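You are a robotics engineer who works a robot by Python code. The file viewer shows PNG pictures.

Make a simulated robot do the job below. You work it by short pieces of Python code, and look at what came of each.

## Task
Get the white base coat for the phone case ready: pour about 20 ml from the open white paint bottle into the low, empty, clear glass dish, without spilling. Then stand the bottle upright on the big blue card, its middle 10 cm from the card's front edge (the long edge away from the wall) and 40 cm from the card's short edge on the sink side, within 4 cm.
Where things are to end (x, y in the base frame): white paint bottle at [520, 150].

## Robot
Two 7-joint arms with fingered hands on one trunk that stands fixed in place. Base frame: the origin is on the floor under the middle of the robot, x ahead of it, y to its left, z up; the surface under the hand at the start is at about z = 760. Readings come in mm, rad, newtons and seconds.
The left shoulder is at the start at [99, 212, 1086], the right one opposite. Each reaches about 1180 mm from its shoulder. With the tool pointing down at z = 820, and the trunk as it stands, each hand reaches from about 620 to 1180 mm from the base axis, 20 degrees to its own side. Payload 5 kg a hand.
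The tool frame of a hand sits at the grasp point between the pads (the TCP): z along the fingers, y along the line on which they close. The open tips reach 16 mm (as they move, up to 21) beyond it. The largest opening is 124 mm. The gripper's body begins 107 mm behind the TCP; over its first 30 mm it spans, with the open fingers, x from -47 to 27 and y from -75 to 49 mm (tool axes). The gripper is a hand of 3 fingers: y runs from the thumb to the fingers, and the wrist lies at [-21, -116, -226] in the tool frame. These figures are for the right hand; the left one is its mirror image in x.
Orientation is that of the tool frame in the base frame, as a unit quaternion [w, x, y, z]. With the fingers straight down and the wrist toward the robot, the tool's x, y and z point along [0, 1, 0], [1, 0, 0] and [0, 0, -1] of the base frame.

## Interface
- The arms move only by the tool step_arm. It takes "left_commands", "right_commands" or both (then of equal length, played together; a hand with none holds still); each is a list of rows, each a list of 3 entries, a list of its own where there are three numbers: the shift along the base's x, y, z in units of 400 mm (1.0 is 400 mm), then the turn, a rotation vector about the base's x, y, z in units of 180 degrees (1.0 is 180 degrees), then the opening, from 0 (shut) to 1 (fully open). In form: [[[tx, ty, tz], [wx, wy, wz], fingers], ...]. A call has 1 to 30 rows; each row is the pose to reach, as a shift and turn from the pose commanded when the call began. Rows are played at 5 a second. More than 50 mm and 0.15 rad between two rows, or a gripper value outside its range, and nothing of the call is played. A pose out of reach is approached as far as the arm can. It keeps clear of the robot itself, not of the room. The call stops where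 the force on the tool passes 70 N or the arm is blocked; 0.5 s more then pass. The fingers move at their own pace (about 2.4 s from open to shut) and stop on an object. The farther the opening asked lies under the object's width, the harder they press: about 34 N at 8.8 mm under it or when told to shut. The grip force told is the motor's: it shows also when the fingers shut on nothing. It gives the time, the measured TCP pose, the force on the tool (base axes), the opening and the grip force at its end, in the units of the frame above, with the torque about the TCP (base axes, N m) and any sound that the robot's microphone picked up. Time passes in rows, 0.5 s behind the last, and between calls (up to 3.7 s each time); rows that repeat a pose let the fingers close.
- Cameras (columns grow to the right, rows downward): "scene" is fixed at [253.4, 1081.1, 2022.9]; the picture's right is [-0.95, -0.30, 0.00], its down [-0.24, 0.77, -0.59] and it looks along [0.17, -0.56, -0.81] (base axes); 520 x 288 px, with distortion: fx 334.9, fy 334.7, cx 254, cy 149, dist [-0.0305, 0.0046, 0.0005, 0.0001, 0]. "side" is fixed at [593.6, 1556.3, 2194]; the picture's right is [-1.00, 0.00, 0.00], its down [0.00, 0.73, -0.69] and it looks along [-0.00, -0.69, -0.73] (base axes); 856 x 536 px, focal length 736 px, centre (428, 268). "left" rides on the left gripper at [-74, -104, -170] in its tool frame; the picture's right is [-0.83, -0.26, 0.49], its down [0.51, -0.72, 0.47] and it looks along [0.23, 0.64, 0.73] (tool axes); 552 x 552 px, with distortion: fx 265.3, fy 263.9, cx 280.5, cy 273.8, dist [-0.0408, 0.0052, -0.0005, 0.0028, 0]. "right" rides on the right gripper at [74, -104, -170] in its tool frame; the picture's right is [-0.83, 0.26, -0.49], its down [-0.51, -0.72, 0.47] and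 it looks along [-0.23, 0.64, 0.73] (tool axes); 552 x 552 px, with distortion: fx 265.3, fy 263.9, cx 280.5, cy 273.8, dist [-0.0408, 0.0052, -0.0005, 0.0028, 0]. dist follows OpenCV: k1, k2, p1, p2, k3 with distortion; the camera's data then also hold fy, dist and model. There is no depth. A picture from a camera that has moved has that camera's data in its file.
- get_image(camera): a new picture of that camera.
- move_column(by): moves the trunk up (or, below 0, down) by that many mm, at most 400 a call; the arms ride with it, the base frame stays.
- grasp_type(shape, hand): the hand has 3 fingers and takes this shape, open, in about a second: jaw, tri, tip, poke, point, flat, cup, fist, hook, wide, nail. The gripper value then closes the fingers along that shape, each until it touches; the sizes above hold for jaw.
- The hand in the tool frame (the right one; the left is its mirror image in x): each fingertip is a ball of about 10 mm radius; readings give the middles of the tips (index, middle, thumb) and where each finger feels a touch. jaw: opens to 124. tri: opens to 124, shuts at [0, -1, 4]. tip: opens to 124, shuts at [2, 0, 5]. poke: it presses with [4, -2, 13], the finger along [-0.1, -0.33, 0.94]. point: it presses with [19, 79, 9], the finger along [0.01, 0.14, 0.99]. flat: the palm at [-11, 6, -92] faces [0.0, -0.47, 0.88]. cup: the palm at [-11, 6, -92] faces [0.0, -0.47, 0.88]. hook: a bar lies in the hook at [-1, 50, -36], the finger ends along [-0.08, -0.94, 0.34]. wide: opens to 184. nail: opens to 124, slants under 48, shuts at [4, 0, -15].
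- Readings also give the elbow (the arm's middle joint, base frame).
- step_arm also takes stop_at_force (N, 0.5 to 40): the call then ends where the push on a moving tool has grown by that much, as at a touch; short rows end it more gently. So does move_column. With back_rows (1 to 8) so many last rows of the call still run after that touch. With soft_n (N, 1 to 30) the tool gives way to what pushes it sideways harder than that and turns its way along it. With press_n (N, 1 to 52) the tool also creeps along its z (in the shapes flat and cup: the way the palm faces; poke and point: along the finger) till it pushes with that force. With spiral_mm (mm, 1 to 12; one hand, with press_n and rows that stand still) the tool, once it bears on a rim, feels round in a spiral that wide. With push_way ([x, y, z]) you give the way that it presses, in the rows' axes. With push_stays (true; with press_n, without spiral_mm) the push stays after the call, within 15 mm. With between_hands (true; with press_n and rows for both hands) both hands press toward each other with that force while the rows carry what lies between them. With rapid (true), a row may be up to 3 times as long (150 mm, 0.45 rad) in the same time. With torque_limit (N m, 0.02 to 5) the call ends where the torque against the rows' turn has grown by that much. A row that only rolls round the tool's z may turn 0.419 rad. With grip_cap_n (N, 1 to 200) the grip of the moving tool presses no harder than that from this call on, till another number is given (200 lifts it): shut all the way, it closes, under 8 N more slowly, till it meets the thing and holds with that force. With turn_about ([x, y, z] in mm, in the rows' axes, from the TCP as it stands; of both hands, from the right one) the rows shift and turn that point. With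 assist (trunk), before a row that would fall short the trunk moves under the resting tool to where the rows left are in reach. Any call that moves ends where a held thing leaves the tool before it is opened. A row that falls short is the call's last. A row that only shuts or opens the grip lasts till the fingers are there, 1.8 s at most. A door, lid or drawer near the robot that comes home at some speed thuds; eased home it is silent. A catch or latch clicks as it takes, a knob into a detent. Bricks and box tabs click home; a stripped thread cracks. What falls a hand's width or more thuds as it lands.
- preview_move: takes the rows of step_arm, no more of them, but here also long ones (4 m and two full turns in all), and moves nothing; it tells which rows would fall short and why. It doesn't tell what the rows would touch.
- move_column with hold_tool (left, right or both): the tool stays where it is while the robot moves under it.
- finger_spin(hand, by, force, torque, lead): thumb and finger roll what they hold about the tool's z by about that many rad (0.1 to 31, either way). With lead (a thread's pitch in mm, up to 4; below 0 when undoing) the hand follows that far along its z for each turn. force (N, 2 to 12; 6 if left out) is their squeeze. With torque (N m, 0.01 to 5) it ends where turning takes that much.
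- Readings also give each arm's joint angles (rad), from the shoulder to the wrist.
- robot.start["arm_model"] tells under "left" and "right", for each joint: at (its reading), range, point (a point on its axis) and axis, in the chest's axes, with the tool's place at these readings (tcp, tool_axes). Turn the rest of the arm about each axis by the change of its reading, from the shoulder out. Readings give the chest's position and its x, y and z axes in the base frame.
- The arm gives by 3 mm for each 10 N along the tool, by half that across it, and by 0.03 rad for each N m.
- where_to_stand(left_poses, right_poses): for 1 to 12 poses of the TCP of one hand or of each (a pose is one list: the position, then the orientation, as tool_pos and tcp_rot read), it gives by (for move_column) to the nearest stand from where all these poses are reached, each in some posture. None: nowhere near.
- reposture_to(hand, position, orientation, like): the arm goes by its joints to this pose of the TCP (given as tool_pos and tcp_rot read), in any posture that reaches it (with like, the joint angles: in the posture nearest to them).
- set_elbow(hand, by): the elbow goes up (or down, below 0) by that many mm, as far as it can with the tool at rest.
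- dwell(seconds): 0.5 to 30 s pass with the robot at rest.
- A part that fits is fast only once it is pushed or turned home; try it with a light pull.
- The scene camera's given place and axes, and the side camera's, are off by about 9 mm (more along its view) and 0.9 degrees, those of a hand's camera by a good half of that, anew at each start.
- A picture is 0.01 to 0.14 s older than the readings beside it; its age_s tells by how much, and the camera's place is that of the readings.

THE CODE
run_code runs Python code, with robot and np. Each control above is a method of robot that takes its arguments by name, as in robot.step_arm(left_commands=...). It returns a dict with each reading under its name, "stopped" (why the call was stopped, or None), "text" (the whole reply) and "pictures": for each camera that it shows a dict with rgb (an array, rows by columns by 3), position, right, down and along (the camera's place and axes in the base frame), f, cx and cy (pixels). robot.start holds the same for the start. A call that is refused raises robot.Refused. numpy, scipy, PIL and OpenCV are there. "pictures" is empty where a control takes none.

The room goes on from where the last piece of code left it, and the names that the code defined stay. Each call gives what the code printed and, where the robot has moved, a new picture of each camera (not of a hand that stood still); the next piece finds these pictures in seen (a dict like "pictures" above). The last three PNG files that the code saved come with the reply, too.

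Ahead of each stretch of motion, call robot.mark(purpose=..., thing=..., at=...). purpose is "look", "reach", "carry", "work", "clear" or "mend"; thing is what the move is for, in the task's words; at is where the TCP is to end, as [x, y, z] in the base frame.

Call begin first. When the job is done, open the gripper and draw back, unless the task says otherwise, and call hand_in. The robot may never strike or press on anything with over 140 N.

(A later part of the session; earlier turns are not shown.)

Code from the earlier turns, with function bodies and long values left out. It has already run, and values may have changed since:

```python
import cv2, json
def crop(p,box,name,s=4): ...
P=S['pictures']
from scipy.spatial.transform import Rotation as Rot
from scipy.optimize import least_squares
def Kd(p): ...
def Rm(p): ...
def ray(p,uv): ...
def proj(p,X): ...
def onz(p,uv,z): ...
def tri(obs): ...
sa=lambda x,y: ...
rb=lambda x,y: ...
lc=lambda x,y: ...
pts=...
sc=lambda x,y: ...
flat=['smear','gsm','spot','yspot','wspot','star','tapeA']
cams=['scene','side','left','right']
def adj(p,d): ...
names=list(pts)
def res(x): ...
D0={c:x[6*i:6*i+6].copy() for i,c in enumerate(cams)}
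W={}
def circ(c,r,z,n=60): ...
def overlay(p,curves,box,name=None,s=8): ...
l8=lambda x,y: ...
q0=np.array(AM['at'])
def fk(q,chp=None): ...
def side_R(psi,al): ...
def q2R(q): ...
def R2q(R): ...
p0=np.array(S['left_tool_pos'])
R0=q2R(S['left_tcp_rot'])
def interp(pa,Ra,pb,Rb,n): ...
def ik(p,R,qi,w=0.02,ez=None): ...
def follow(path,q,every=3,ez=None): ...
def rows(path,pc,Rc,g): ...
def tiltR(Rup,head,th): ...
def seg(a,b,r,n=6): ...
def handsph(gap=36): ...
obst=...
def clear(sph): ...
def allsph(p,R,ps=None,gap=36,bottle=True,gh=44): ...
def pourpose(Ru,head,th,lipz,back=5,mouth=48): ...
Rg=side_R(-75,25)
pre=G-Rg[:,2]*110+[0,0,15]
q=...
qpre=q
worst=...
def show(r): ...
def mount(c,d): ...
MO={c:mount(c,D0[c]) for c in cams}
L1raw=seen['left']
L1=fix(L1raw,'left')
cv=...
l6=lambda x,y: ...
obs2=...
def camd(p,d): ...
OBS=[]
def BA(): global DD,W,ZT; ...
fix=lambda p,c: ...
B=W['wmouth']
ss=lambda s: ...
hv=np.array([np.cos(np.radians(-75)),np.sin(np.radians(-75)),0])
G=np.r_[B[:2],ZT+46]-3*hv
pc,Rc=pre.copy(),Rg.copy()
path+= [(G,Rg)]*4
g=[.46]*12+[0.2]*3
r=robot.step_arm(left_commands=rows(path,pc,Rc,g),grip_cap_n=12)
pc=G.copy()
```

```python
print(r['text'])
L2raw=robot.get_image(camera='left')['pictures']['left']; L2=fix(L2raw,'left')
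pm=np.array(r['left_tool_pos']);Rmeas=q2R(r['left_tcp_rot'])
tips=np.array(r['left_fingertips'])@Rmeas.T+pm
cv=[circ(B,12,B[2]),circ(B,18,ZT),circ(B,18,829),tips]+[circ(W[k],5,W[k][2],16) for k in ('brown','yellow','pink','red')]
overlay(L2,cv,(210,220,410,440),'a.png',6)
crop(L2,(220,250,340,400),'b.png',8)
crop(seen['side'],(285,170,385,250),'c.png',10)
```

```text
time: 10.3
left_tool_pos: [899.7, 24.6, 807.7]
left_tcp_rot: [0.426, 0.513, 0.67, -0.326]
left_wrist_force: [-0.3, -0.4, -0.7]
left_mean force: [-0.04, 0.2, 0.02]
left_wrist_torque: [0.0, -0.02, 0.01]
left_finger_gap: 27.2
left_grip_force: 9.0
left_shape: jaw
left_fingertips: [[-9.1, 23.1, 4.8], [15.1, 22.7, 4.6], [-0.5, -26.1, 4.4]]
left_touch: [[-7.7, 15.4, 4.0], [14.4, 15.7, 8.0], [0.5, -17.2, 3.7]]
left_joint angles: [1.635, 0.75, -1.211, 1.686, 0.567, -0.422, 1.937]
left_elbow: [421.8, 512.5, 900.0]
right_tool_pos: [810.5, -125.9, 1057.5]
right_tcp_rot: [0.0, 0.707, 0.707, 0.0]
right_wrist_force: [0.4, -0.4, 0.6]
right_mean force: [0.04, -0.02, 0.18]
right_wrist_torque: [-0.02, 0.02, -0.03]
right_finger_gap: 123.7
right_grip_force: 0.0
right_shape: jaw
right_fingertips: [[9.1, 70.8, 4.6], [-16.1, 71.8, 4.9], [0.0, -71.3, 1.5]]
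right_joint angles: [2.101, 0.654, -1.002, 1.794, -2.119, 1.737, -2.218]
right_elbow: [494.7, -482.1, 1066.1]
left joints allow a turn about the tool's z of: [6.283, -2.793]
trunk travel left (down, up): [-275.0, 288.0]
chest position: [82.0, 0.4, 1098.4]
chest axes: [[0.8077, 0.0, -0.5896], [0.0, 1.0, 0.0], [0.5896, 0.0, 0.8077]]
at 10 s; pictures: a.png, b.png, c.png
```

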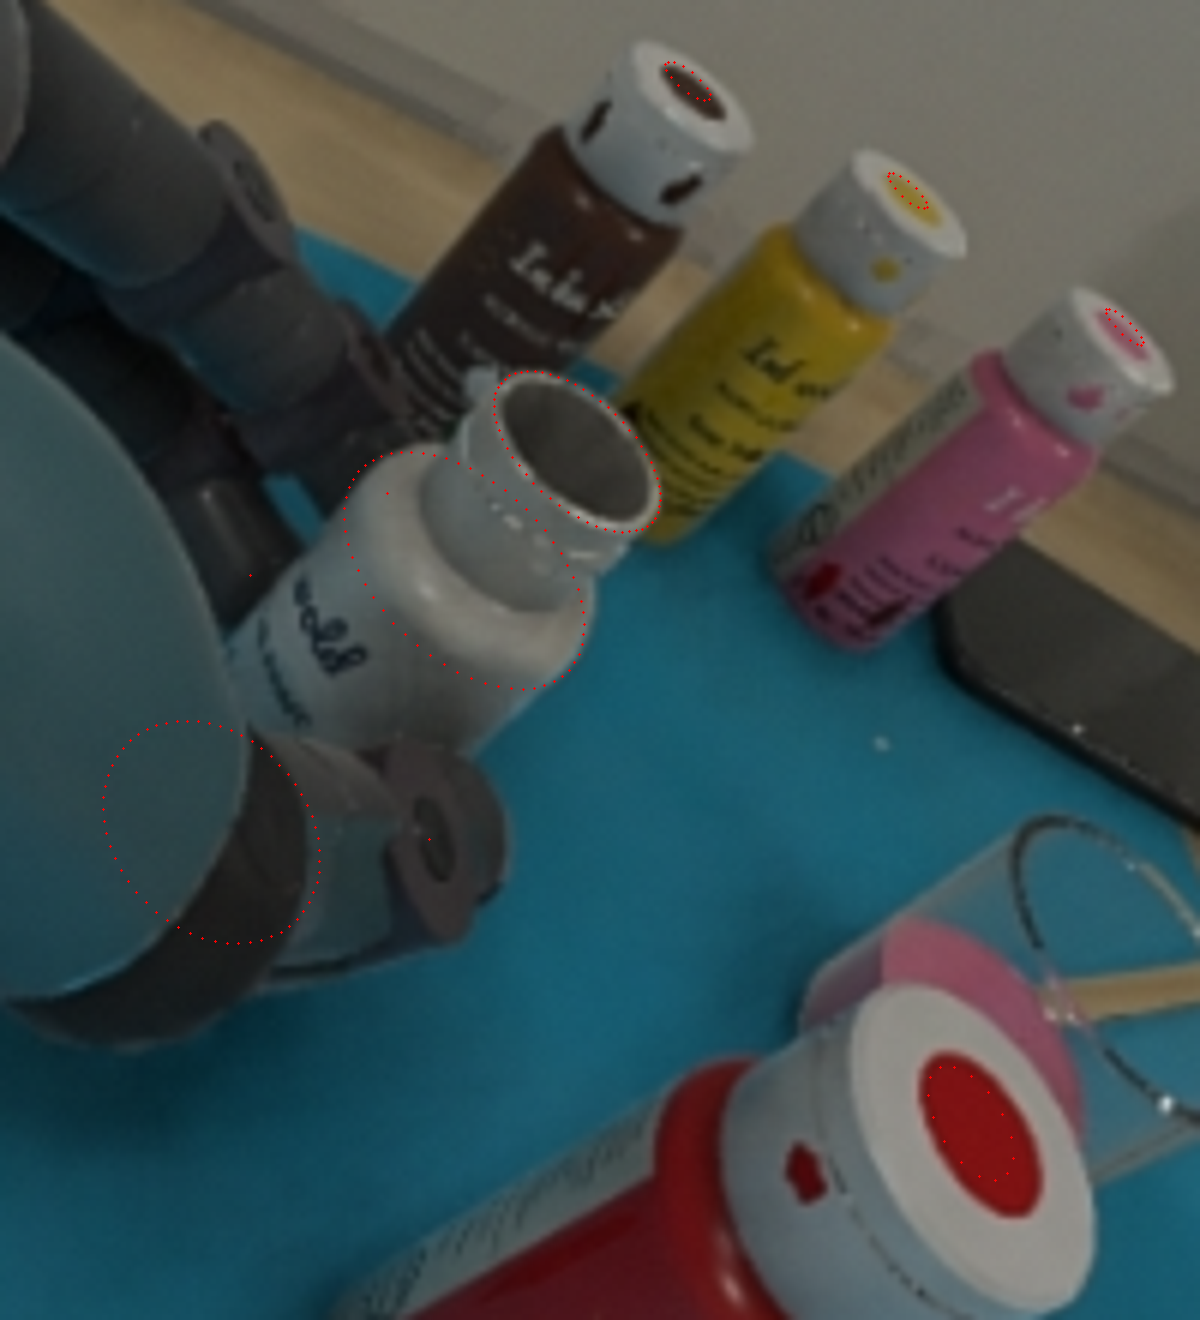

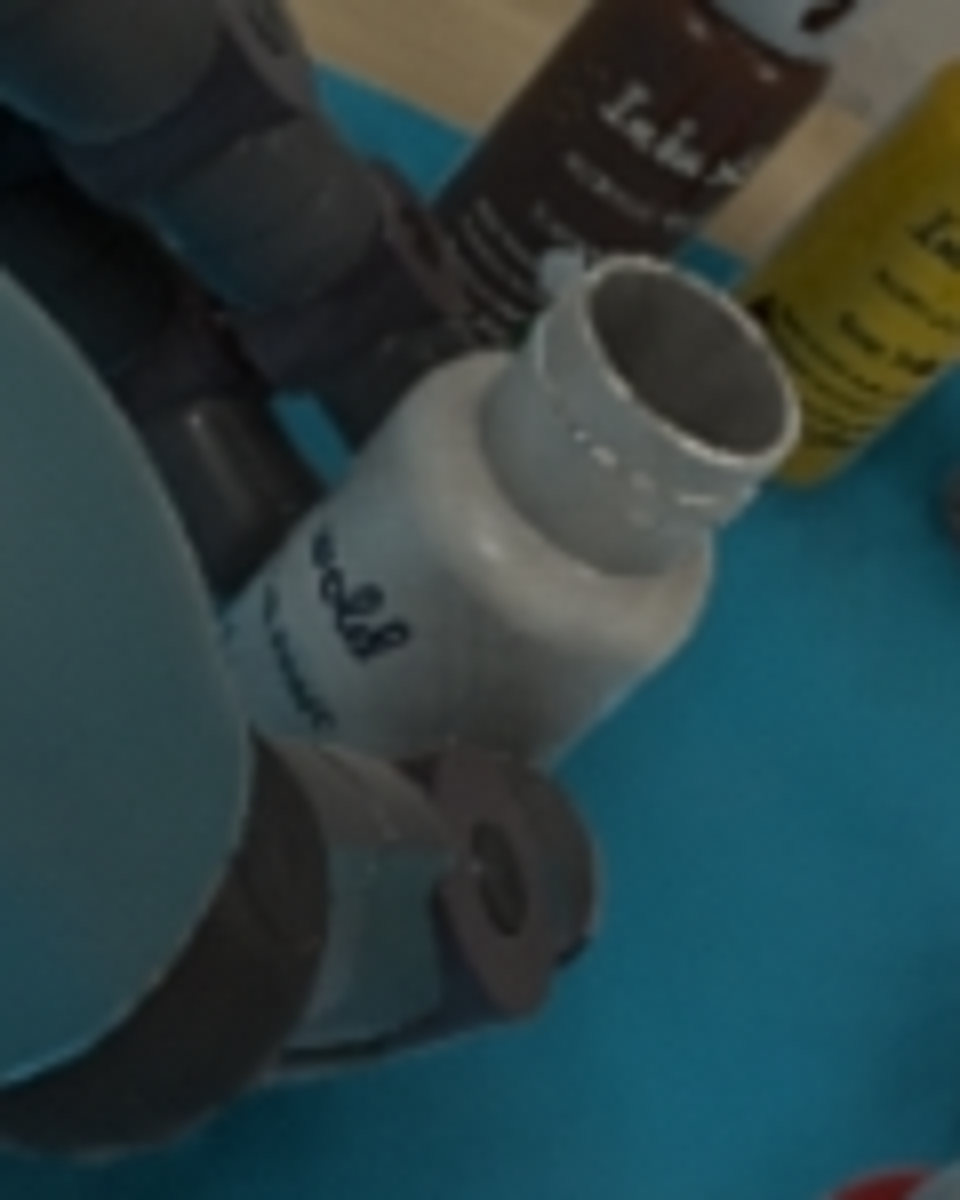

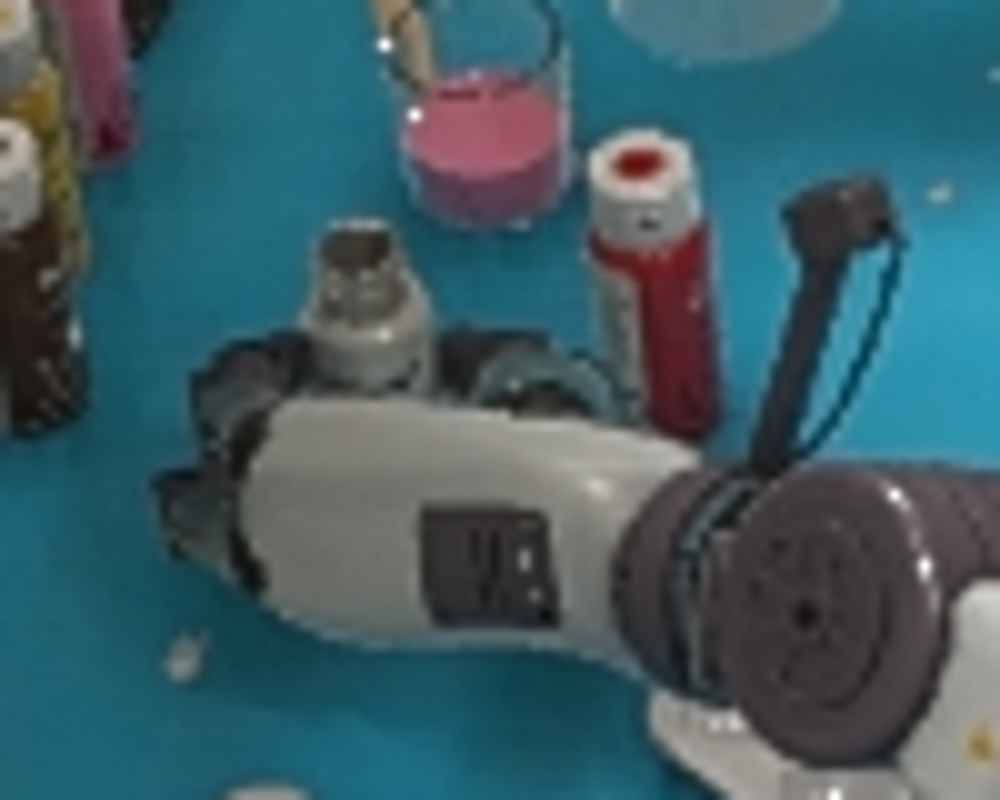

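```python
l6b=lambda x,y:(210+x/6-.5,220+y/6-.5)
for k,uv in {'brown':l6b(693,92),'yellow':l6b(912,199),'pink':l6b(1122,334),'red':l6b(980,1134),'spot':l6b(881,744)}.items(): OBS.append((k,'left',L2raw,np.array(uv)))
BA()
for k in ('wmouth','dish','red','green'): print(k,W[k].round(1))
B=W['wmouth']; DC=W['dish'][:2].copy()
obst['green']=(*W['green'][:2],18,856); obst['dish']=(*DC,32.5,W['dish'][2]+1)
a_t=Rmeas.T@[0,0,1.]; m_t=Rmeas.T@(B-pm); print(a_t,m_t)
qg=np.array(r['left_joint angles'])
q=qpre
for p,R in interp(pre,Rg,G,Rg,10): q,e,a,ps=ik(p,R,q)
print('model',q.round(2),ps[3].round(),'real',qg)
def pourpose(psi,head,th,lipz,back=5):
    Ru=Rot.from_rotvec([0,0,np.radians(psi+75)]).as_matrix()@Rmeas
    R=tiltR(Ru,head,th); hv=np.array([np.cos(np.radians(head)),np.sin(np.radians(head)),0])
    dn=hv*np.cos(np.radians(th))-np.array([0,0,1.])*np.sin(np.radians(th))
    return np.r_[DC,lipz]-hv*back-dn*11.5-R@m_t,R
from scipy.interpolate import PchipInterpolator as PI
def check(path,q,every=1,gap=36,bottle=True,ez=None):
    for i,(p,R) in enumerate(path):
        q,e,a,ps=ik(p,R,q,ez=ez); c=clear(allsph(p,R,ps,gap,bottle,46)); k=sorted(c,key=c.get)[:3]
        if i%every==0 or i==len(path)-1: print(i,p.round(),round(np.degrees(np.arccos(min(1,(R@a_t)[2])))),q.round(2),round(e),ps[3].round(),{i:round(c[i]) for i in k})
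    return q
def orient(psi,head,th): return tiltR(Rot.from_rotvec([0,0,np.radians(psi+75)]).as_matrix()@Rmeas,head,th)
pe,Re=pourpose(-160,-175,45,852); print(pe)
N=28; u=np.arange(1,N+1)/N
kn=[0,.12,.25,.5,.75,1]
pos=PI([-.1]+kn+[1.1],[G,G,G+[0,3,28],G+[-2,28,75],[860,180,925],[800,295,890],pe,pe])(u)
psi=PI([-.1,0,.15,.5,.8,1,1.1],[-75,-75,-75,-115,-150,-160,-160])(u)
th=PI([-.1,0,.4,.6,.8,1,1.1],[0,0,0,10,30,45,45])(u)
carry=[(p,orient(a,-175,t)) for p,a,t in zip(pos,psi,th)]
q=check(carry,qg,2)
q=check([pourpose(-160,-175,t,np.interp(t,[45,60,75,90],[852,830,816,812])) for t in range(50,91,5)],q)
print(robot.preview_move(left_commands=rows(carry,pc,Rc,.2))['text'])
```

```text
cost 18.07939503614351 table 759.6114307147064 [ 3.23247708 -3.17875982 -1.88338578  0.01026677 -0.00370992 -0.00581156]
wmouth [901.6  19.5 851.6]
dish [737.8 309.7 787.4]
red [827.1 -11.3 854.6]
green [708.7 410.2 853.8]
[-9.05478081e-01  2.36042252e-04 -4.24392966e-01] [-42.02521073   0.47081192 -13.68562665]
model [ 1.63  0.75 -1.2   1.69  0.57 -0.42  1.93] [420. 514. 895.] real [ 1.635  0.75  -1.211  1.686  0.567 -0.422  1.937]
[785.18556804 315.73143353 832.74779006]
0 [899.  24. 811.] 0 [ 1.64  0.75 -1.21  1.7   0.57 -0.43  1.94] 0 [420. 515. 899.] {'table': -6, 'red': 17, 'cap': 43}
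2 [899.  27. 831.] 0 [ 1.67  0.77 -1.21  1.71  0.6  -0.45  1.93] 0 [423. 520. 911.] {'table': 14, 'red': 18, 'brown': 61}
4 [899.  35. 857.] 0 [ 1.72  0.79 -1.24  1.73  0.67 -0.45  1.91] 0 [424. 529. 930.] {'red': 23, 'table': 40, 'brown': 65}
6 [897.  52. 882.] 0 [ 1.88  0.85 -1.39  1.7   0.97 -0.33  1.7 ] 0 [427. 547. 983.] {'red': 40, 'table': 65, 'green': 72}
8 [892.  80. 899.] 0 [ 1.83  0.87 -1.27  1.62  1.71 -0.39  0.89] 0 [416. 555. 975.] {'green': 64, 'red': 70, 'table': 82}
10 [880. 120. 914.] 0 [ 1.73  0.85 -1.05  1.5   2.05 -0.68  0.43] 0 [410. 550. 948.] {'green': 60, 'cap': 91, 'table': 97}
12 [867. 161. 924.] 2 [ 1.71  0.83 -0.96  1.36  2.21 -0.95  0.18] 0 [415. 544. 943.] {'green': 66, 'cap': 94, 'pal': 103}
14 [852. 198. 924.] 6 [ 1.72  0.81 -0.91  1.26  2.28 -1.15 -0.02] 0 [420. 539. 943.] {'green': 74, 'cap': 100, 'pal': 102}
16 [832. 239. 916.] 10 [ 1.73  0.8  -0.89  1.16  2.31 -1.35 -0.21] 0 [424. 537. 948.] {'green': 85, 'pal': 99, 'table': 99}
18 [813. 274. 903.] 17 [ 1.75  0.8  -0.89  1.1   2.29 -1.51 -0.4 ] 0 [427. 536. 954.] {'dish': 81, 'table': 88, 'green': 95}
20 [800. 295. 890.] 25 [ 1.77  0.81 -0.9   1.09  2.25 -1.6  -0.57] 0 [428. 538. 960.] {'dish': 64, 'table': 76, 'green': 87}
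22 [794. 304. 872.] 32 [ 1.77  0.82 -0.91  1.11  2.19 -1.62 -0.7 ] 0 [425. 541. 960.] {'dish': 49, 'table': 61, 'green': 73}
24 [789. 311. 851.] 39 [ 1.75  0.84 -0.91  1.17  2.13 -1.6  -0.82] 0 [416. 549. 958.] {'dish': 34, 'table': 42, 'green': 60}
26 [786. 315. 835.] 44 [ 1.74  0.86 -0.91  1.22  2.08 -1.57 -0.89] 0 [408. 556. 956.] {'dish': 25, 'table': 28, 'green': 52}
27 [785. 316. 833.] 45 [ 1.73  0.86 -0.92  1.22  2.08 -1.56 -0.9 ] 0 [406. 557. 956.] {'dish': 23, 'table': 26, 'green': 51}
0 [787. 316. 829.] 50 [ 1.71  0.89 -0.9   1.28  2.06 -1.5  -0.94] 0 [394. 566. 953.] {'dish': 23, 'table': 25, 'green': 49}
1 [788. 316. 826.] 55 [ 1.68  0.92 -0.88  1.34  2.04 -1.44 -0.99] 0 [382. 575. 951.] {'dish': 22, 'table': 24, 'green': 47}
2 [789. 316. 822.] 60 [ 1.65  0.95 -0.86  1.4   2.02 -1.37 -1.03] 0 [369. 584. 948.] {'dish': 20, 'table': 23, 'green': 45}
3 [789. 316. 822.] 65 [ 1.62  0.98 -0.85  1.45  2.   -1.3  -1.07] 0 [355. 593. 947.] {'dish': 20, 'table': 26, 'green': 42}
4 [789. 316. 821.] 70 [ 1.59  1.   -0.83  1.51  1.98 -1.23 -1.12] 0 [342. 601. 946.] {'dish': 19, 'table': 28, 'green': 39}
5 [789. 316. 821.] 75 [ 1.55  1.03 -0.81  1.56  1.97 -1.16 -1.17] 0 [328. 609. 945.] {'dish': 17, 'table': 30, 'green': 34}
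6 [788. 316. 823.] 80 [ 1.52  1.06 -0.79  1.62  1.96 -1.09 -1.21] 0 [313. 617. 945.] {'dish': 19, 'green': 30, 'table': 36}
7 [788. 316. 826.] 85 [ 1.48  1.09 -0.77  1.67  1.95 -1.02 -1.26] 0 [299. 625. 946.] {'dish': 20, 'green': 27, 'table': 41}
8 [786. 316. 829.] 90 [ 1.44  1.12 -0.74  1.71  1.94 -0.94 -1.31] 0 [285. 632. 946.] {'dish': 21, 'green': 23, 'table': 44}
every row is in reach
left fingertips at the last pose, as now bent (base frame): [[782.0, 291.0, 836.0], [804.0, 296.0, 827.0], [777.0, 339.0, 824.0]]
at 10 s; pictures: scene, side
```

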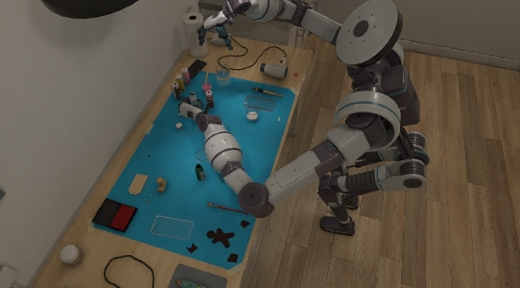

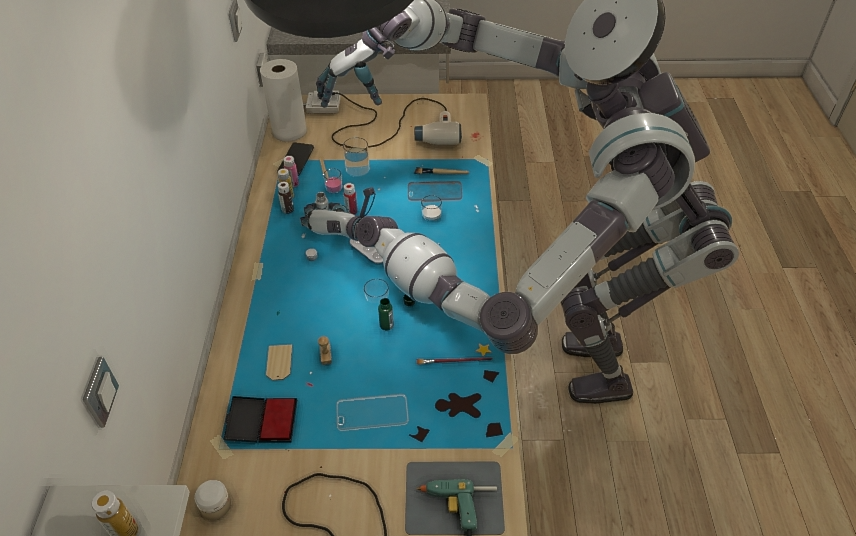

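```python
N=30; u=np.arange(1,N+1)/N
pos=PI([-.1]+kn+[1.1],[G,G,G+[0,3,28],G+[-2,28,78],[860,180,925],[802,292,892],pe,pe])(u)
psi=PI([-.1,0,.1,.35,.55,.8,1,1.1],[-75,-75,-75,-92,-118,-150,-160,-160])(u)
th=PI([-.1,0,.4,.6,.8,1,1.1],[0,0,0,10,30,45,45])(u)
carry=[(p,orient(a,-175,t)) for p,a,t in zip(pos,psi,th)]
q=check(carry,qg,4)
robot.mark(purpose='carry',thing='white paint bottle',at=pe.tolist())
r=robot.step_arm(left_commands=rows(carry,pc,Rc,.2)); pc,Rc=carry[-1]; show(r); print(r.get('left_touch'))
```

```text
0 [899.  24. 810.] 0 [ 1.64  0.75 -1.21  1.7   0.57 -0.43  1.94] 0 [420. 515. 898.] {'table': -7, 'red': 17, 'cap': 42}
4 [899.  32. 853.] 0 [ 1.74  0.79 -1.26  1.72  0.71 -0.42  1.88] 0 [426. 529. 935.] {'red': 22, 'table': 36, 'brown': 63}
8 [894.  70. 897.] 0 [ 1.92  0.87 -1.41  1.64  1.6  -0.31  1.06] 0 [423. 555. 999.] {'red': 61, 'green': 71, 'table': 80}
12 [873. 144. 921.] 0 [ 1.74  0.88 -1.06  1.49  2.14 -0.72  0.35] 0 [401. 561. 956.] {'green': 68, 'cap': 92, 'pal': 102}
16 [845. 215. 921.] 8 [ 1.72  0.84 -0.93  1.26  2.32 -1.15 -0.09] 0 [411. 550. 949.] {'green': 79, 'pal': 101, 'cap': 104}
20 [810. 279. 901.] 20 [ 1.77  0.82 -0.92  1.1   2.31 -1.51 -0.45] 0 [425. 541. 960.] {'dish': 78, 'table': 86, 'pal': 100}
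24 [794. 304. 870.] 33 [ 1.79  0.83 -0.94  1.12  2.2  -1.6  -0.73] 0 [425. 544. 966.] {'dish': 48, 'table': 59, 'green': 73}
28 [786. 315. 835.] 44 [ 1.75  0.87 -0.95  1.22  2.1  -1.55 -0.9 ] 0 [407. 558. 962.] {'dish': 25, 'table': 28, 'green': 52}
29 [785. 316. 833.] 45 [ 1.75  0.87 -0.95  1.22  2.1  -1.55 -0.91] 0 [406. 559. 961.] {'dish': 23, 'table': 26, 'green': 51}
stopped None
time 16.8
left_tool_pos [784.8, 316.2, 833.0]
left_tcp_rot [0.117, 0.972, 0.119, -0.167]
left_wrist_force [-0.2, -0.3, -0.6]
left_finger_gap 27.8
left_grip_force 11.3
left_fingertips [[-9.1, 23.1, 4.8], [15.1, 22.7, 4.6], [0.3, -24.2, 3.0]]
left_joint angles [1.806, 0.892, -1.058, 1.218, 2.164, -1.511, -0.934]
left_elbow [403.9, 563.5, 977.5]
chest position [82.1, 0.4, 1098.1]
[[-7.0, 15.9, 3.5], [14.5, 15.7, 7.9], [0.5, -16.3, 4.7]]
at 17 s; pictures: scene, left, side
```

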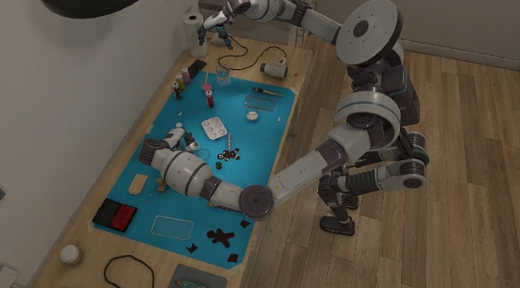

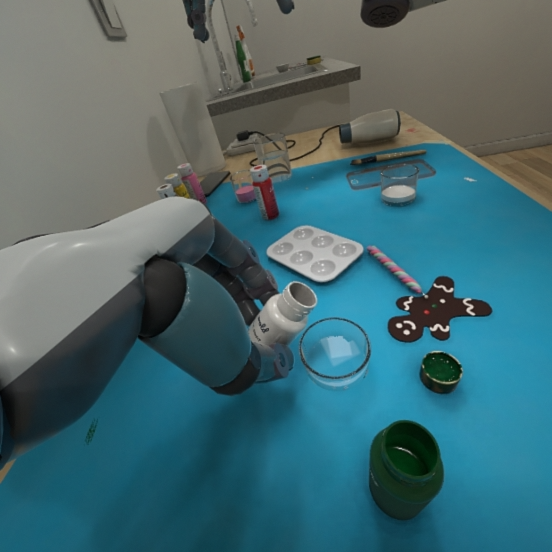

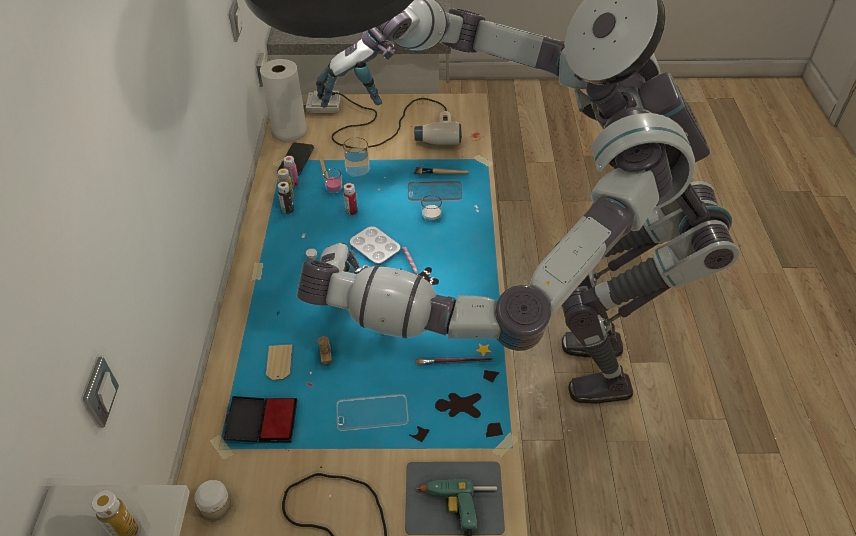

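```python
def avgimg(c,n=4):
    ps=[robot.get_image(camera=c)['pictures'][c] for _ in range(n)]
    p=dict(ps[-1]); p['rgb']=np.mean([q['rgb'] for q in ps],0).round().astype(np.uint8); return p
L3raw=avgimg('left'); L3=fix(L3raw,'left'); SC3=avgimg('scene')
def state(r): return np.array(r['left_tool_pos']),q2R(r['left_tcp_rot'])
p3,R3=state(r)
def ring(p,R,h,rad,n=50):
    e1=np.array([0,1.,0]);e2=np.cross(a_t,e1);t=np.linspace(0,2*np.pi,n)
    return (m_t+a_t*h+rad*(np.outer(np.cos(t),e1)+np.outer(np.sin(t),e2)))@R.T+p
overlay(L3,[circ(DC,31,W['dish'][2]),circ(DC,28,ZT),ring(p3,R3,0,11.5),ring(p3,R3,-23,17.5)],(250,270,390,400),'a.png',8)
crop(L3,(280,300,390,400),'b.png',10)
crop(L3,(330,140,500,400),'c.png',5)
print(robot.get_image(camera='left')['text'])
```

```text
taken
at 19 s; pictures: a.png, b.png, c.png
```

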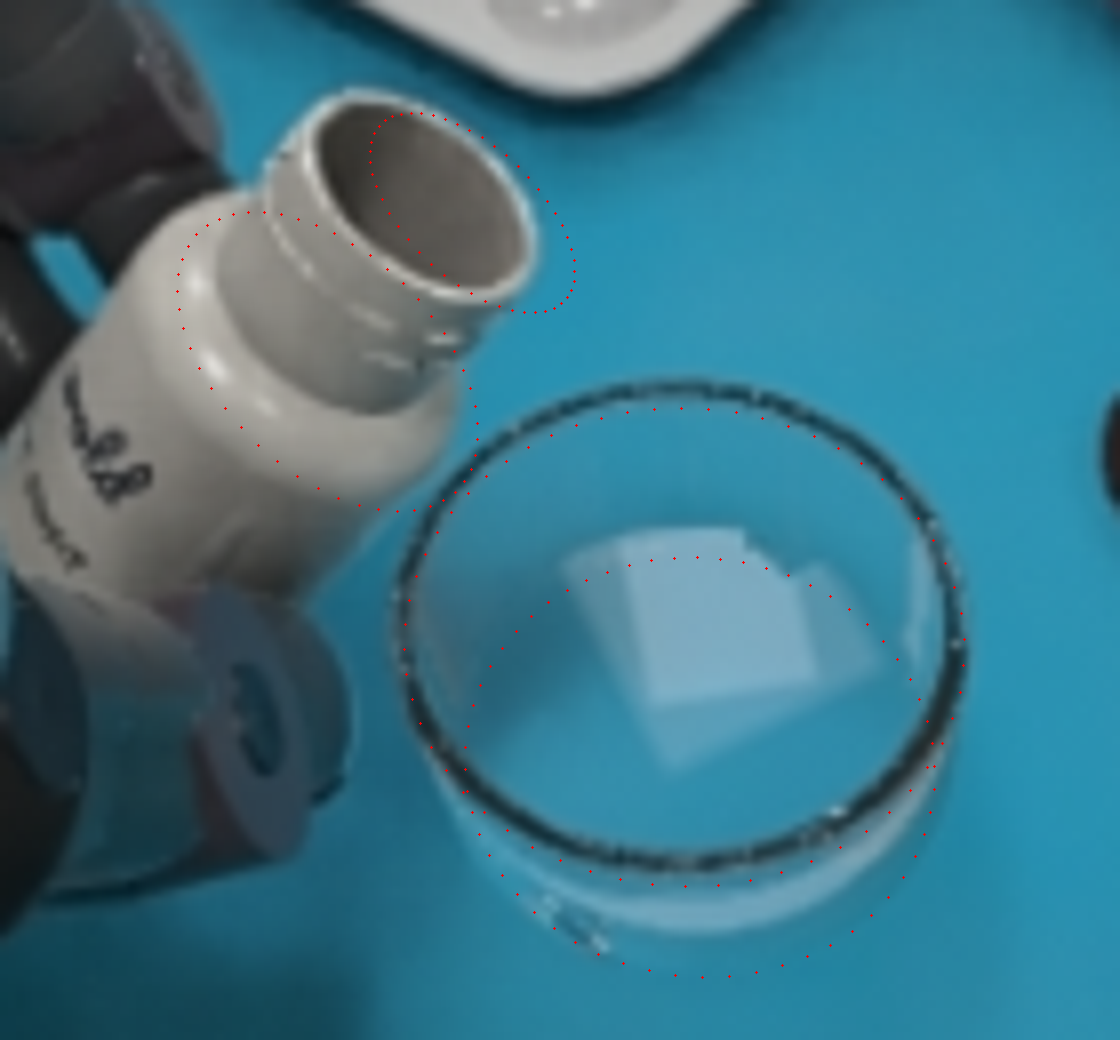

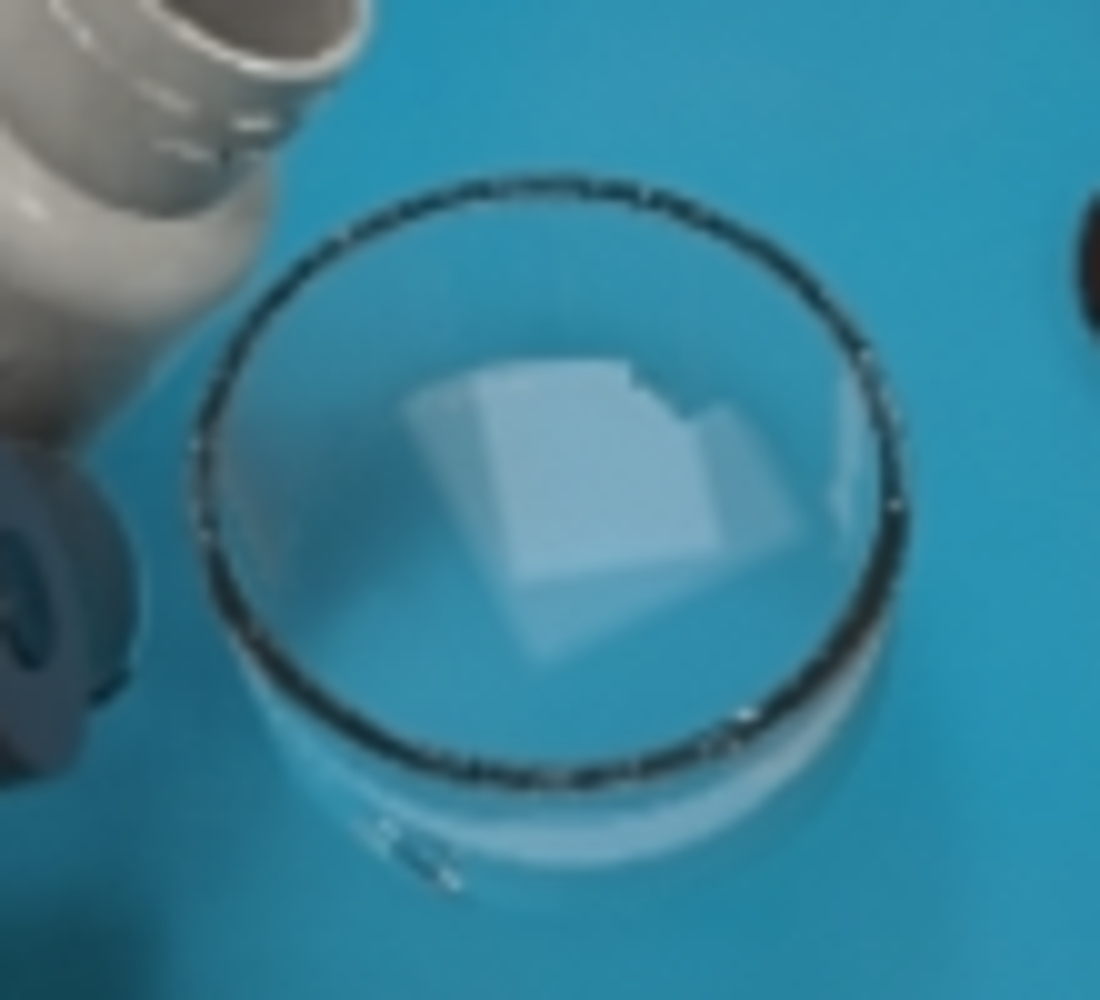

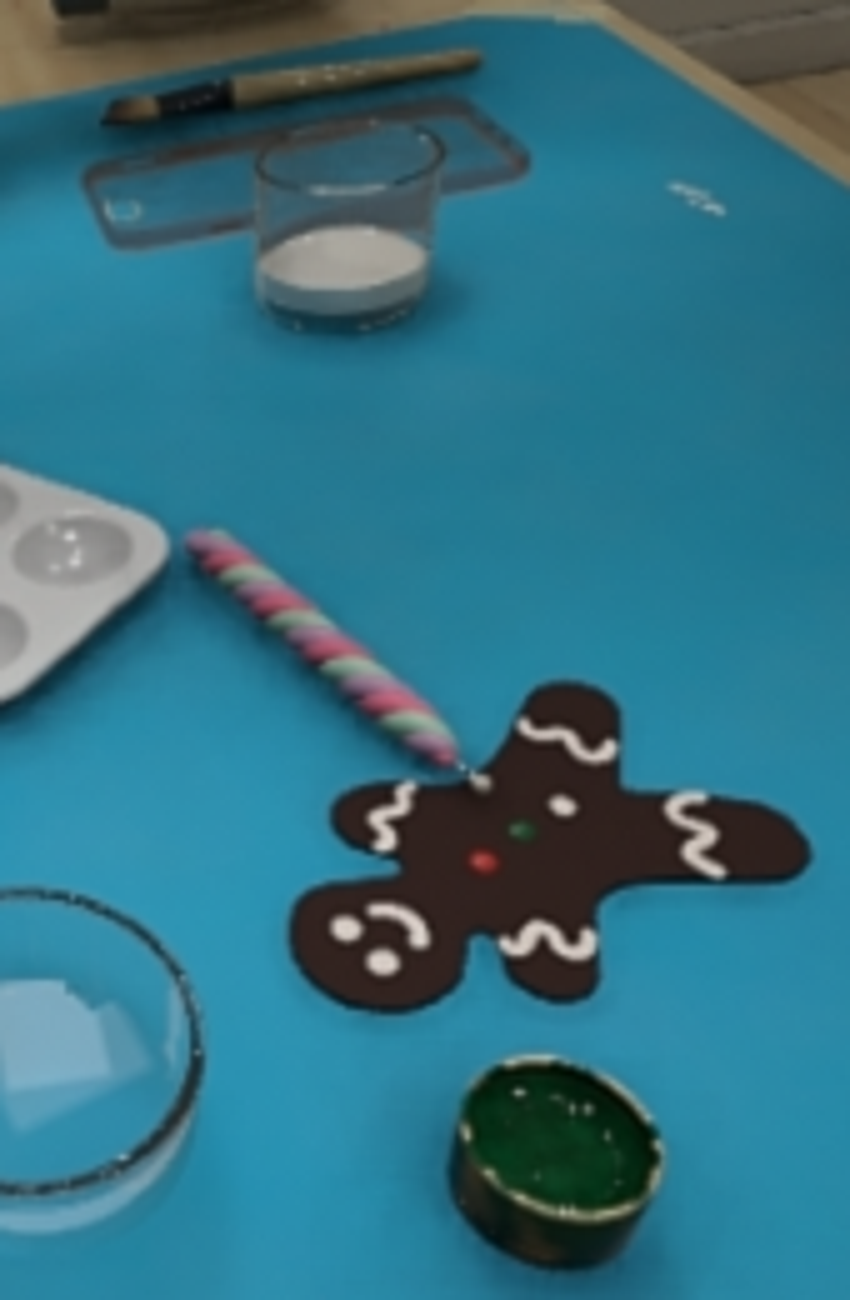

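```python
from scipy.ndimage import map_coordinates
def samp(im,uv): return map_coordinates(im,[uv[...,1],uv[...,0]],order=3,mode='nearest')
def ridge(img,uv,sign,w=2.5):
    t=np.roll(uv,-1,0)-np.roll(uv,1,0); n=np.c_[t[:,1],-t[:,0]]; n/=np.linalg.norm(n,axis=1)[:,None]
    s=np.linspace(-w,w,51); v=samp(img,uv[:,None]+n[:,None]*s[None,:,None])*sign
    return uv+n*s[v.argmax(1)][:,None]
def ell(c,a,b,ang,n=60):
    t=np.linspace(0,2*np.pi,n,endpoint=False); A=np.radians(ang)
    return np.array(c)+np.c_[a*np.cos(t),b*np.sin(t)]@np.array([[np.cos(A),np.sin(A)],[-np.sin(A),np.cos(A)]])
def fitell(img,uv,sign,w=2.5):
    for k in range(3):
        p=ridge(img,uv,sign,w if k==0 else 1.3); (c,ax,an)=cv2.fitEllipse(p.astype(np.float32)); uv=ell(c,ax[0]/2,ax[1]/2,an)
    return uv,c,ax,an
gray=lambda p:p['rgb'].astype(float).mean(2)
red=lambda p:p['rgb'][...,0].astype(float)
a8=lambda x,y:(250+x/8-.5,270+y/8-.5)
dish3,c,ax,an=fitell(gray(L3raw),ell(a8(680,626),34.5,29.5,5),-1); print(c,ax,an)
m3,c,ax,an=fitell(red(L3raw),ell(a8(422,195),16.3,9.5,40),1); print(c,ax,an)
m2,c,ax,an=fitell(red(L2raw),ell(l6b(578,453),16.3,9,42),1); print(c,ax,an)
dish0,c,ax,an=fitell(gray(P['left']),ell(l8(595,266),19.5,16.7,-10),-1); print(c,ax,an)
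c5=lambda x,y:(330+x/5-.5,140+y/5-.5)
OBS+=[('gred','left',L3raw,np.array(c5(483,861))),('gcap','left',L3raw,np.array(c5(560,1137)))]
crop(L3,(150,150,330,290),'a.png',6); crop(L3,(350,400,470,530),'b.png',6); crop(L3,(235,270,335,370),'c.png',11)
```

```text
(334.3768005371094, 347.9401550292969) (59.52468490600586, 69.00188446044922) 92.13470458984375
(301.7579650878906, 294.0240478515625) (18.61786651611328, 32.218196868896484) 127.82192993164062
(305.4161682128906, 294.699951171875) (17.1281681060791, 32.46711730957031) 131.59365844726562
(393.74755859375, 292.66900634765625) (33.287845611572266, 38.520565032958984) 82.34732055664062
at 19 s; pictures: a.png, b.png, c.png
```

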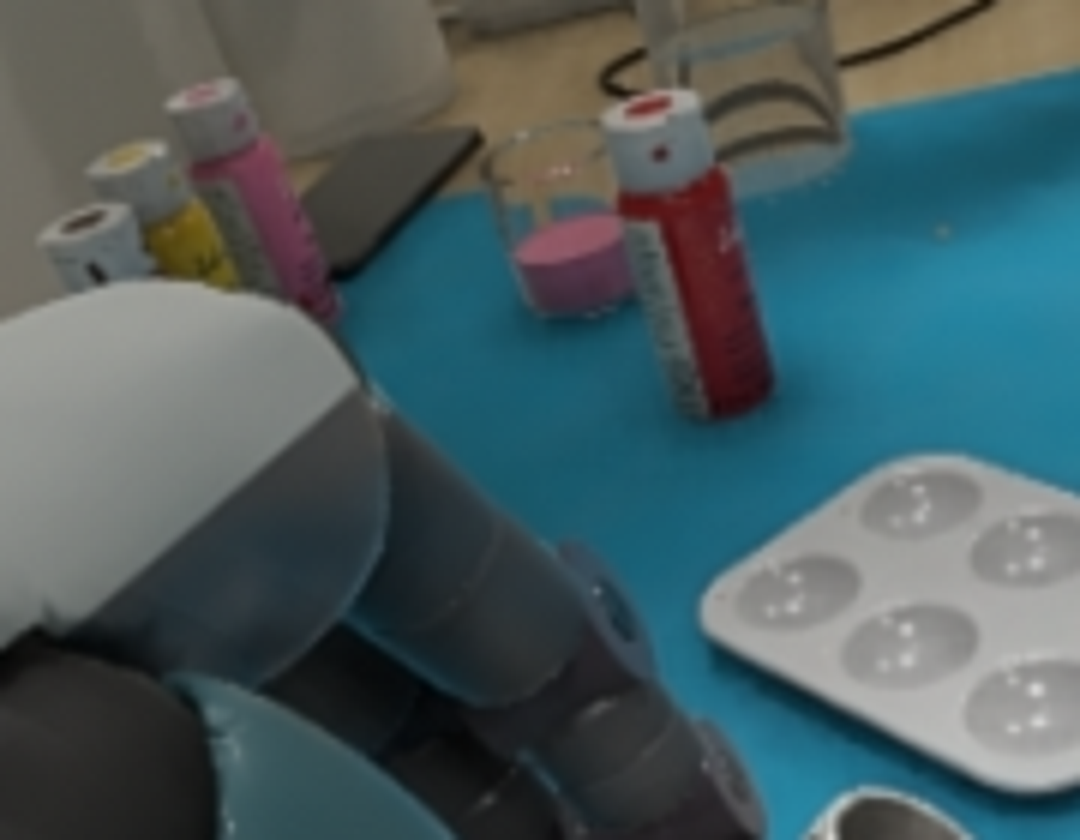

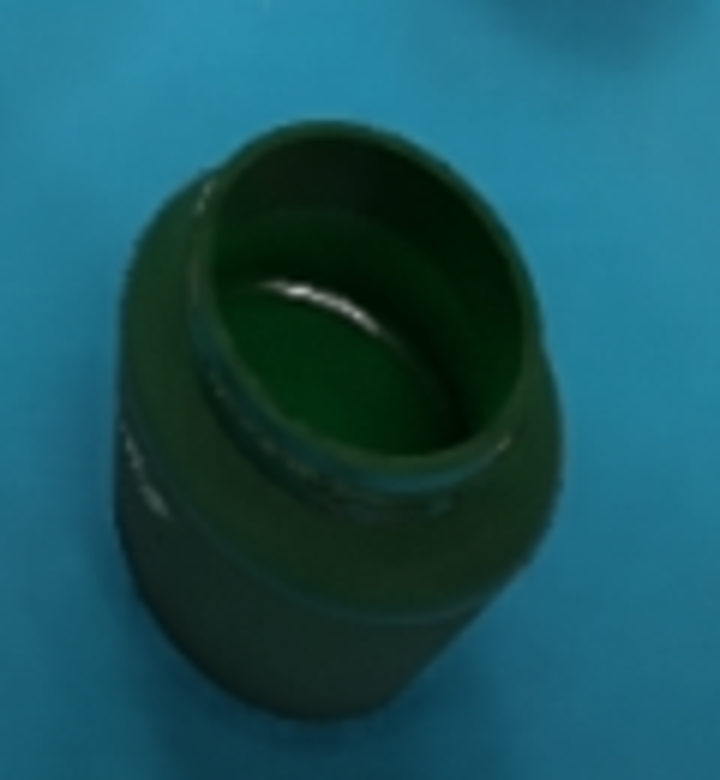

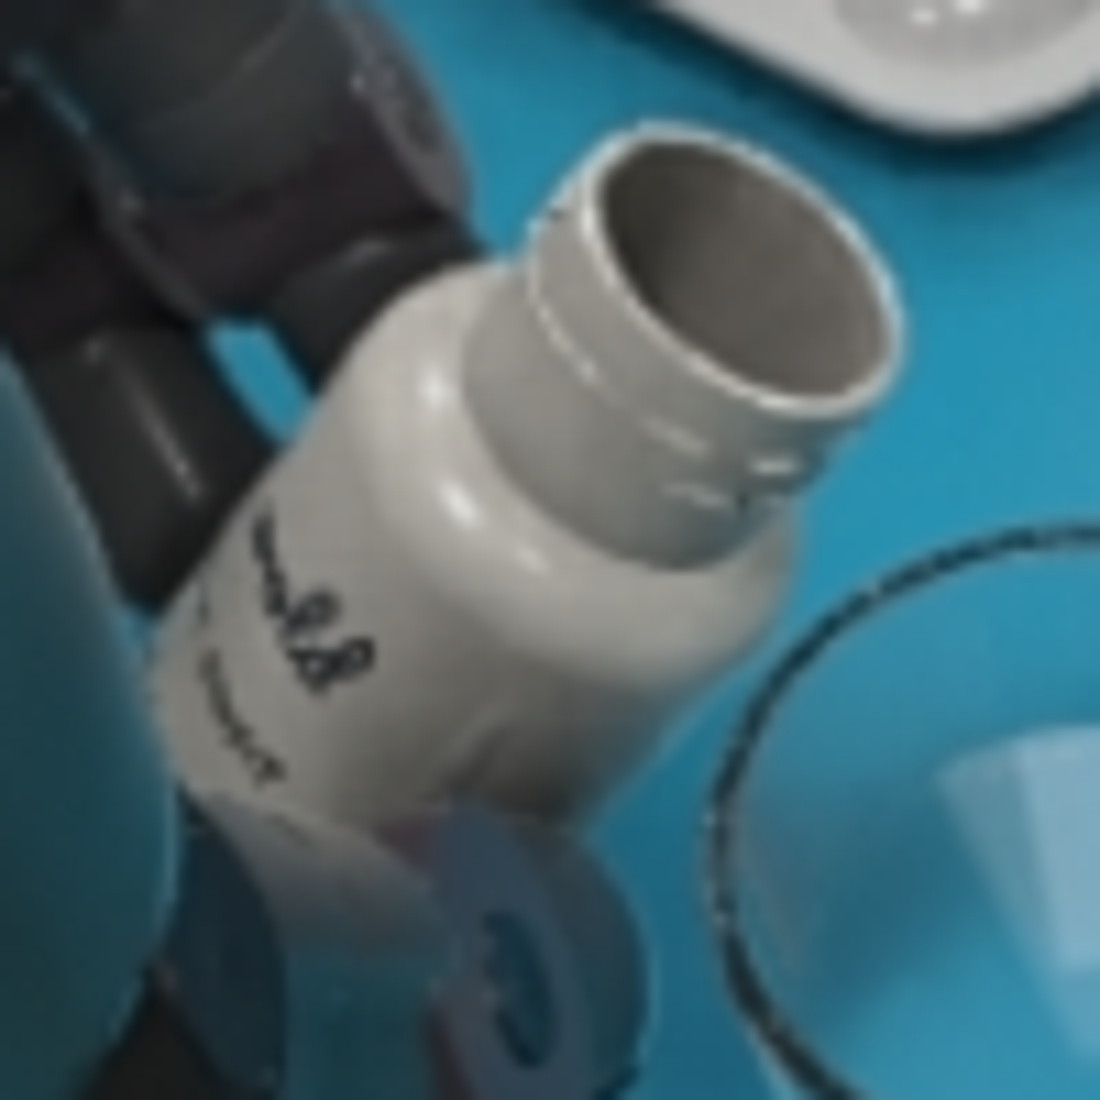

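```python
a6=lambda x,y:(150+x/6-.5,150+y/6-.5)
for k,uv in {'brown':a6(84,221),'yellow':a6(124,158),'pink':a6(200,95),'red':a6(649,107),'yspot':a6(942,231),'w1':a6(798,591)}.items(): OBS.append((k,'left',L3raw,np.array(uv)))
OBS.append(('dish','left',L3raw,np.array([334.4,347.5])))
BA()
for k in ('wmouth','dish','red','green','gred'): print(k,W[k].round(1))
print([(k,round(float(np.linalg.norm(proj(fix(p,c),W[k])[0]-uv)),1)) for k,c,p,uv in OBS if c=='left'])
L3=fix(L3raw,'left');L2=fix(L2raw,'left');L0=fix(P['left'],'left')
def rays(p,uv):
    K,d=Kd(p); x=cv2.undistortPoints(np.array(uv,float)[:,None],K,d)[:,0]; v=np.c_[x,np.ones(len(x))]@Rm(p); return np.array(p['position']),v/np.linalg.norm(v,axis=1)[:,None]
def circres(p,uv,c,n,rad):
    o,v=rays(p,uv); X=o+v*(((c-o)@n)/(v@n))[:,None]; return np.linalg.norm(X-c,axis=1)-rad
Z=np.array([0,0,1.])
s=least_squares(lambda x:np.r_[circres(L3,dish3,x[:3],Z,x[3]),.5*circres(L0,dish0,x[:3],Z,x[3])],np.r_[W['dish'],31]); print('dish',s.x,np.std(s.fun))
s=least_squares(lambda x:circres(L3,dish3,np.r_[x[:2],W['dish'][2]],Z,x[2]),np.r_[W['dish'][:2],31]); print('dish z fixed',s.x,np.std(s.fun))
def nv(a,b): v=np.array([a,b,1.]); return v/np.linalg.norm(v)
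s=least_squares(lambda x:circres(L2,m2,np.r_[x[:2],W['wmouth'][2]],nv(x[3],x[4]),x[2]),np.r_[W['wmouth'][:2],11,0,0]); print('mouth2',s.x,np.std(s.fun)); RM=s.x[2]
print('m_t2',Rmeas.T@(np.r_[s.x[:2],W['wmouth'][2]]-pm),Rmeas.T@nv(*s.x[3:]))
c11=lambda x,y:(235+x/11-.5,270+y/11-.5)
sil=np.array([c11(*u) for u in [(345,355),(280,445),(220,530),(165,610),(750,635),(680,705),(600,800)]])
def silres(p,uv,c,n,rad):
    o,v=rays(p,uv); w=np.cross(v,n); w/=np.linalg.norm(w,axis=1)[:,None]; return np.abs(w@(c-o))-rad
touch=np.array(r['left_touch'])
def f(x):
    a=a_t+np.array([0,x[3],0])+x[4]*np.cross(a_t,[0,1,0]); a/=np.linalg.norm(a); c=R3@x[:3]+p3; n=R3@a
    return np.r_[circres(L3,m3,c,n,RM),2*silres(L3,sil,c,n,x[5]),.5*(np.linalg.norm(np.cross(touch-x[:3],a),axis=1)-x[5]+.7)]
s=least_squares(f,np.r_[m_t,0,0,17.5]); x=s.x; a_n=a_t+np.array([0,x[3],0])+x[4]*np.cross(a_t,[0,1,0]); a_n/=np.linalg.norm(a_n); m_n=x[:3]
print(x.round(3),a_n,s.fun[-10:].round(2),np.std(s.fun[:60])); print('axis world',R3@a_n,np.degrees(np.arccos((R3@a_n)[2])),'mouth',R3@m_n+p3)
```

```text
cost 22.13906433919469 table 759.7789755784063 [ 4.03827497e+00 -2.37116679e+00 -3.92979862e+00  9.77944606e-03
 -1.68521099e-03 -6.73302400e-03]
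wmouth [900.   19.4 851.8]
dish [736.9 309.9 786.1]
red [825.2 -11.4 855.1]
green [707.5 410.3 854. ]
gred [637.4 261.3 761.2]
[('wmouth', 0.4), ('cap', 0.2), ('brown', 0.2), ('yellow', 0.2), ('pink', 0.4), ('red', 1.5), ('smear', 0.3), ('dish', 0.3), ('green', 0.1), ('gcap', 0.1), ('gred', 0.1), ('gsm', 0.1), ('w1', 0.3), ('spot', 0.1), ('star', 0.2), ('tapeA', 0.3), ('wmouth', 0.5), ('brown', 0.6), ('yellow', 0.2), ('pink', 0.1), ('red', 0.4), ('spot', 0.2), ('brown', 0.2), ('yellow', 0.4), ('pink', 0.1), ('red', 0.5), ('spot', 0.4), ('gred', 0.1), ('gcap', 0.1), ('brown', 0.4), ('yellow', 0.0), ('pink', 0.4), ('red', 0.1), ('yspot', 0.2), ('w1', 0.3), ('dish', 0.2)]
dish [737.43526398 310.08221763 789.51705709  30.86290454] 0.26861399455884144
dish z fixed [737.62451114 307.69920636  31.37930864] 0.19242108662821109
mouth2 [9.01542781e+02 2.05401829e+01 1.16669918e+01 6.42190372e-03
 2.56005560e-02] 0.0004649786971803533
m_t2 [-41.83998382   0.72981764 -14.75082275] [-0.8953866   0.013112   -0.44509652]
[-3.9500e+01  1.1100e-01 -1.9248e+01  1.0000e-03  7.4000e-02  1.7117e+01] [-8.71494265e-01  8.12616897e-04 -4.90405021e-01] [ 0.6   0.45  0.13 -0.37 -0.4  -0.72  0.41 -0.06 -0.26  0.  ] 0.17085294613891958
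axis world [-0.65254317 -0.03726675  0.75683459] 40.81406873089474 mouth [754.3600411  313.64539533 864.58494945]
at 19 s; pictures: none, as the robot has not moved
```

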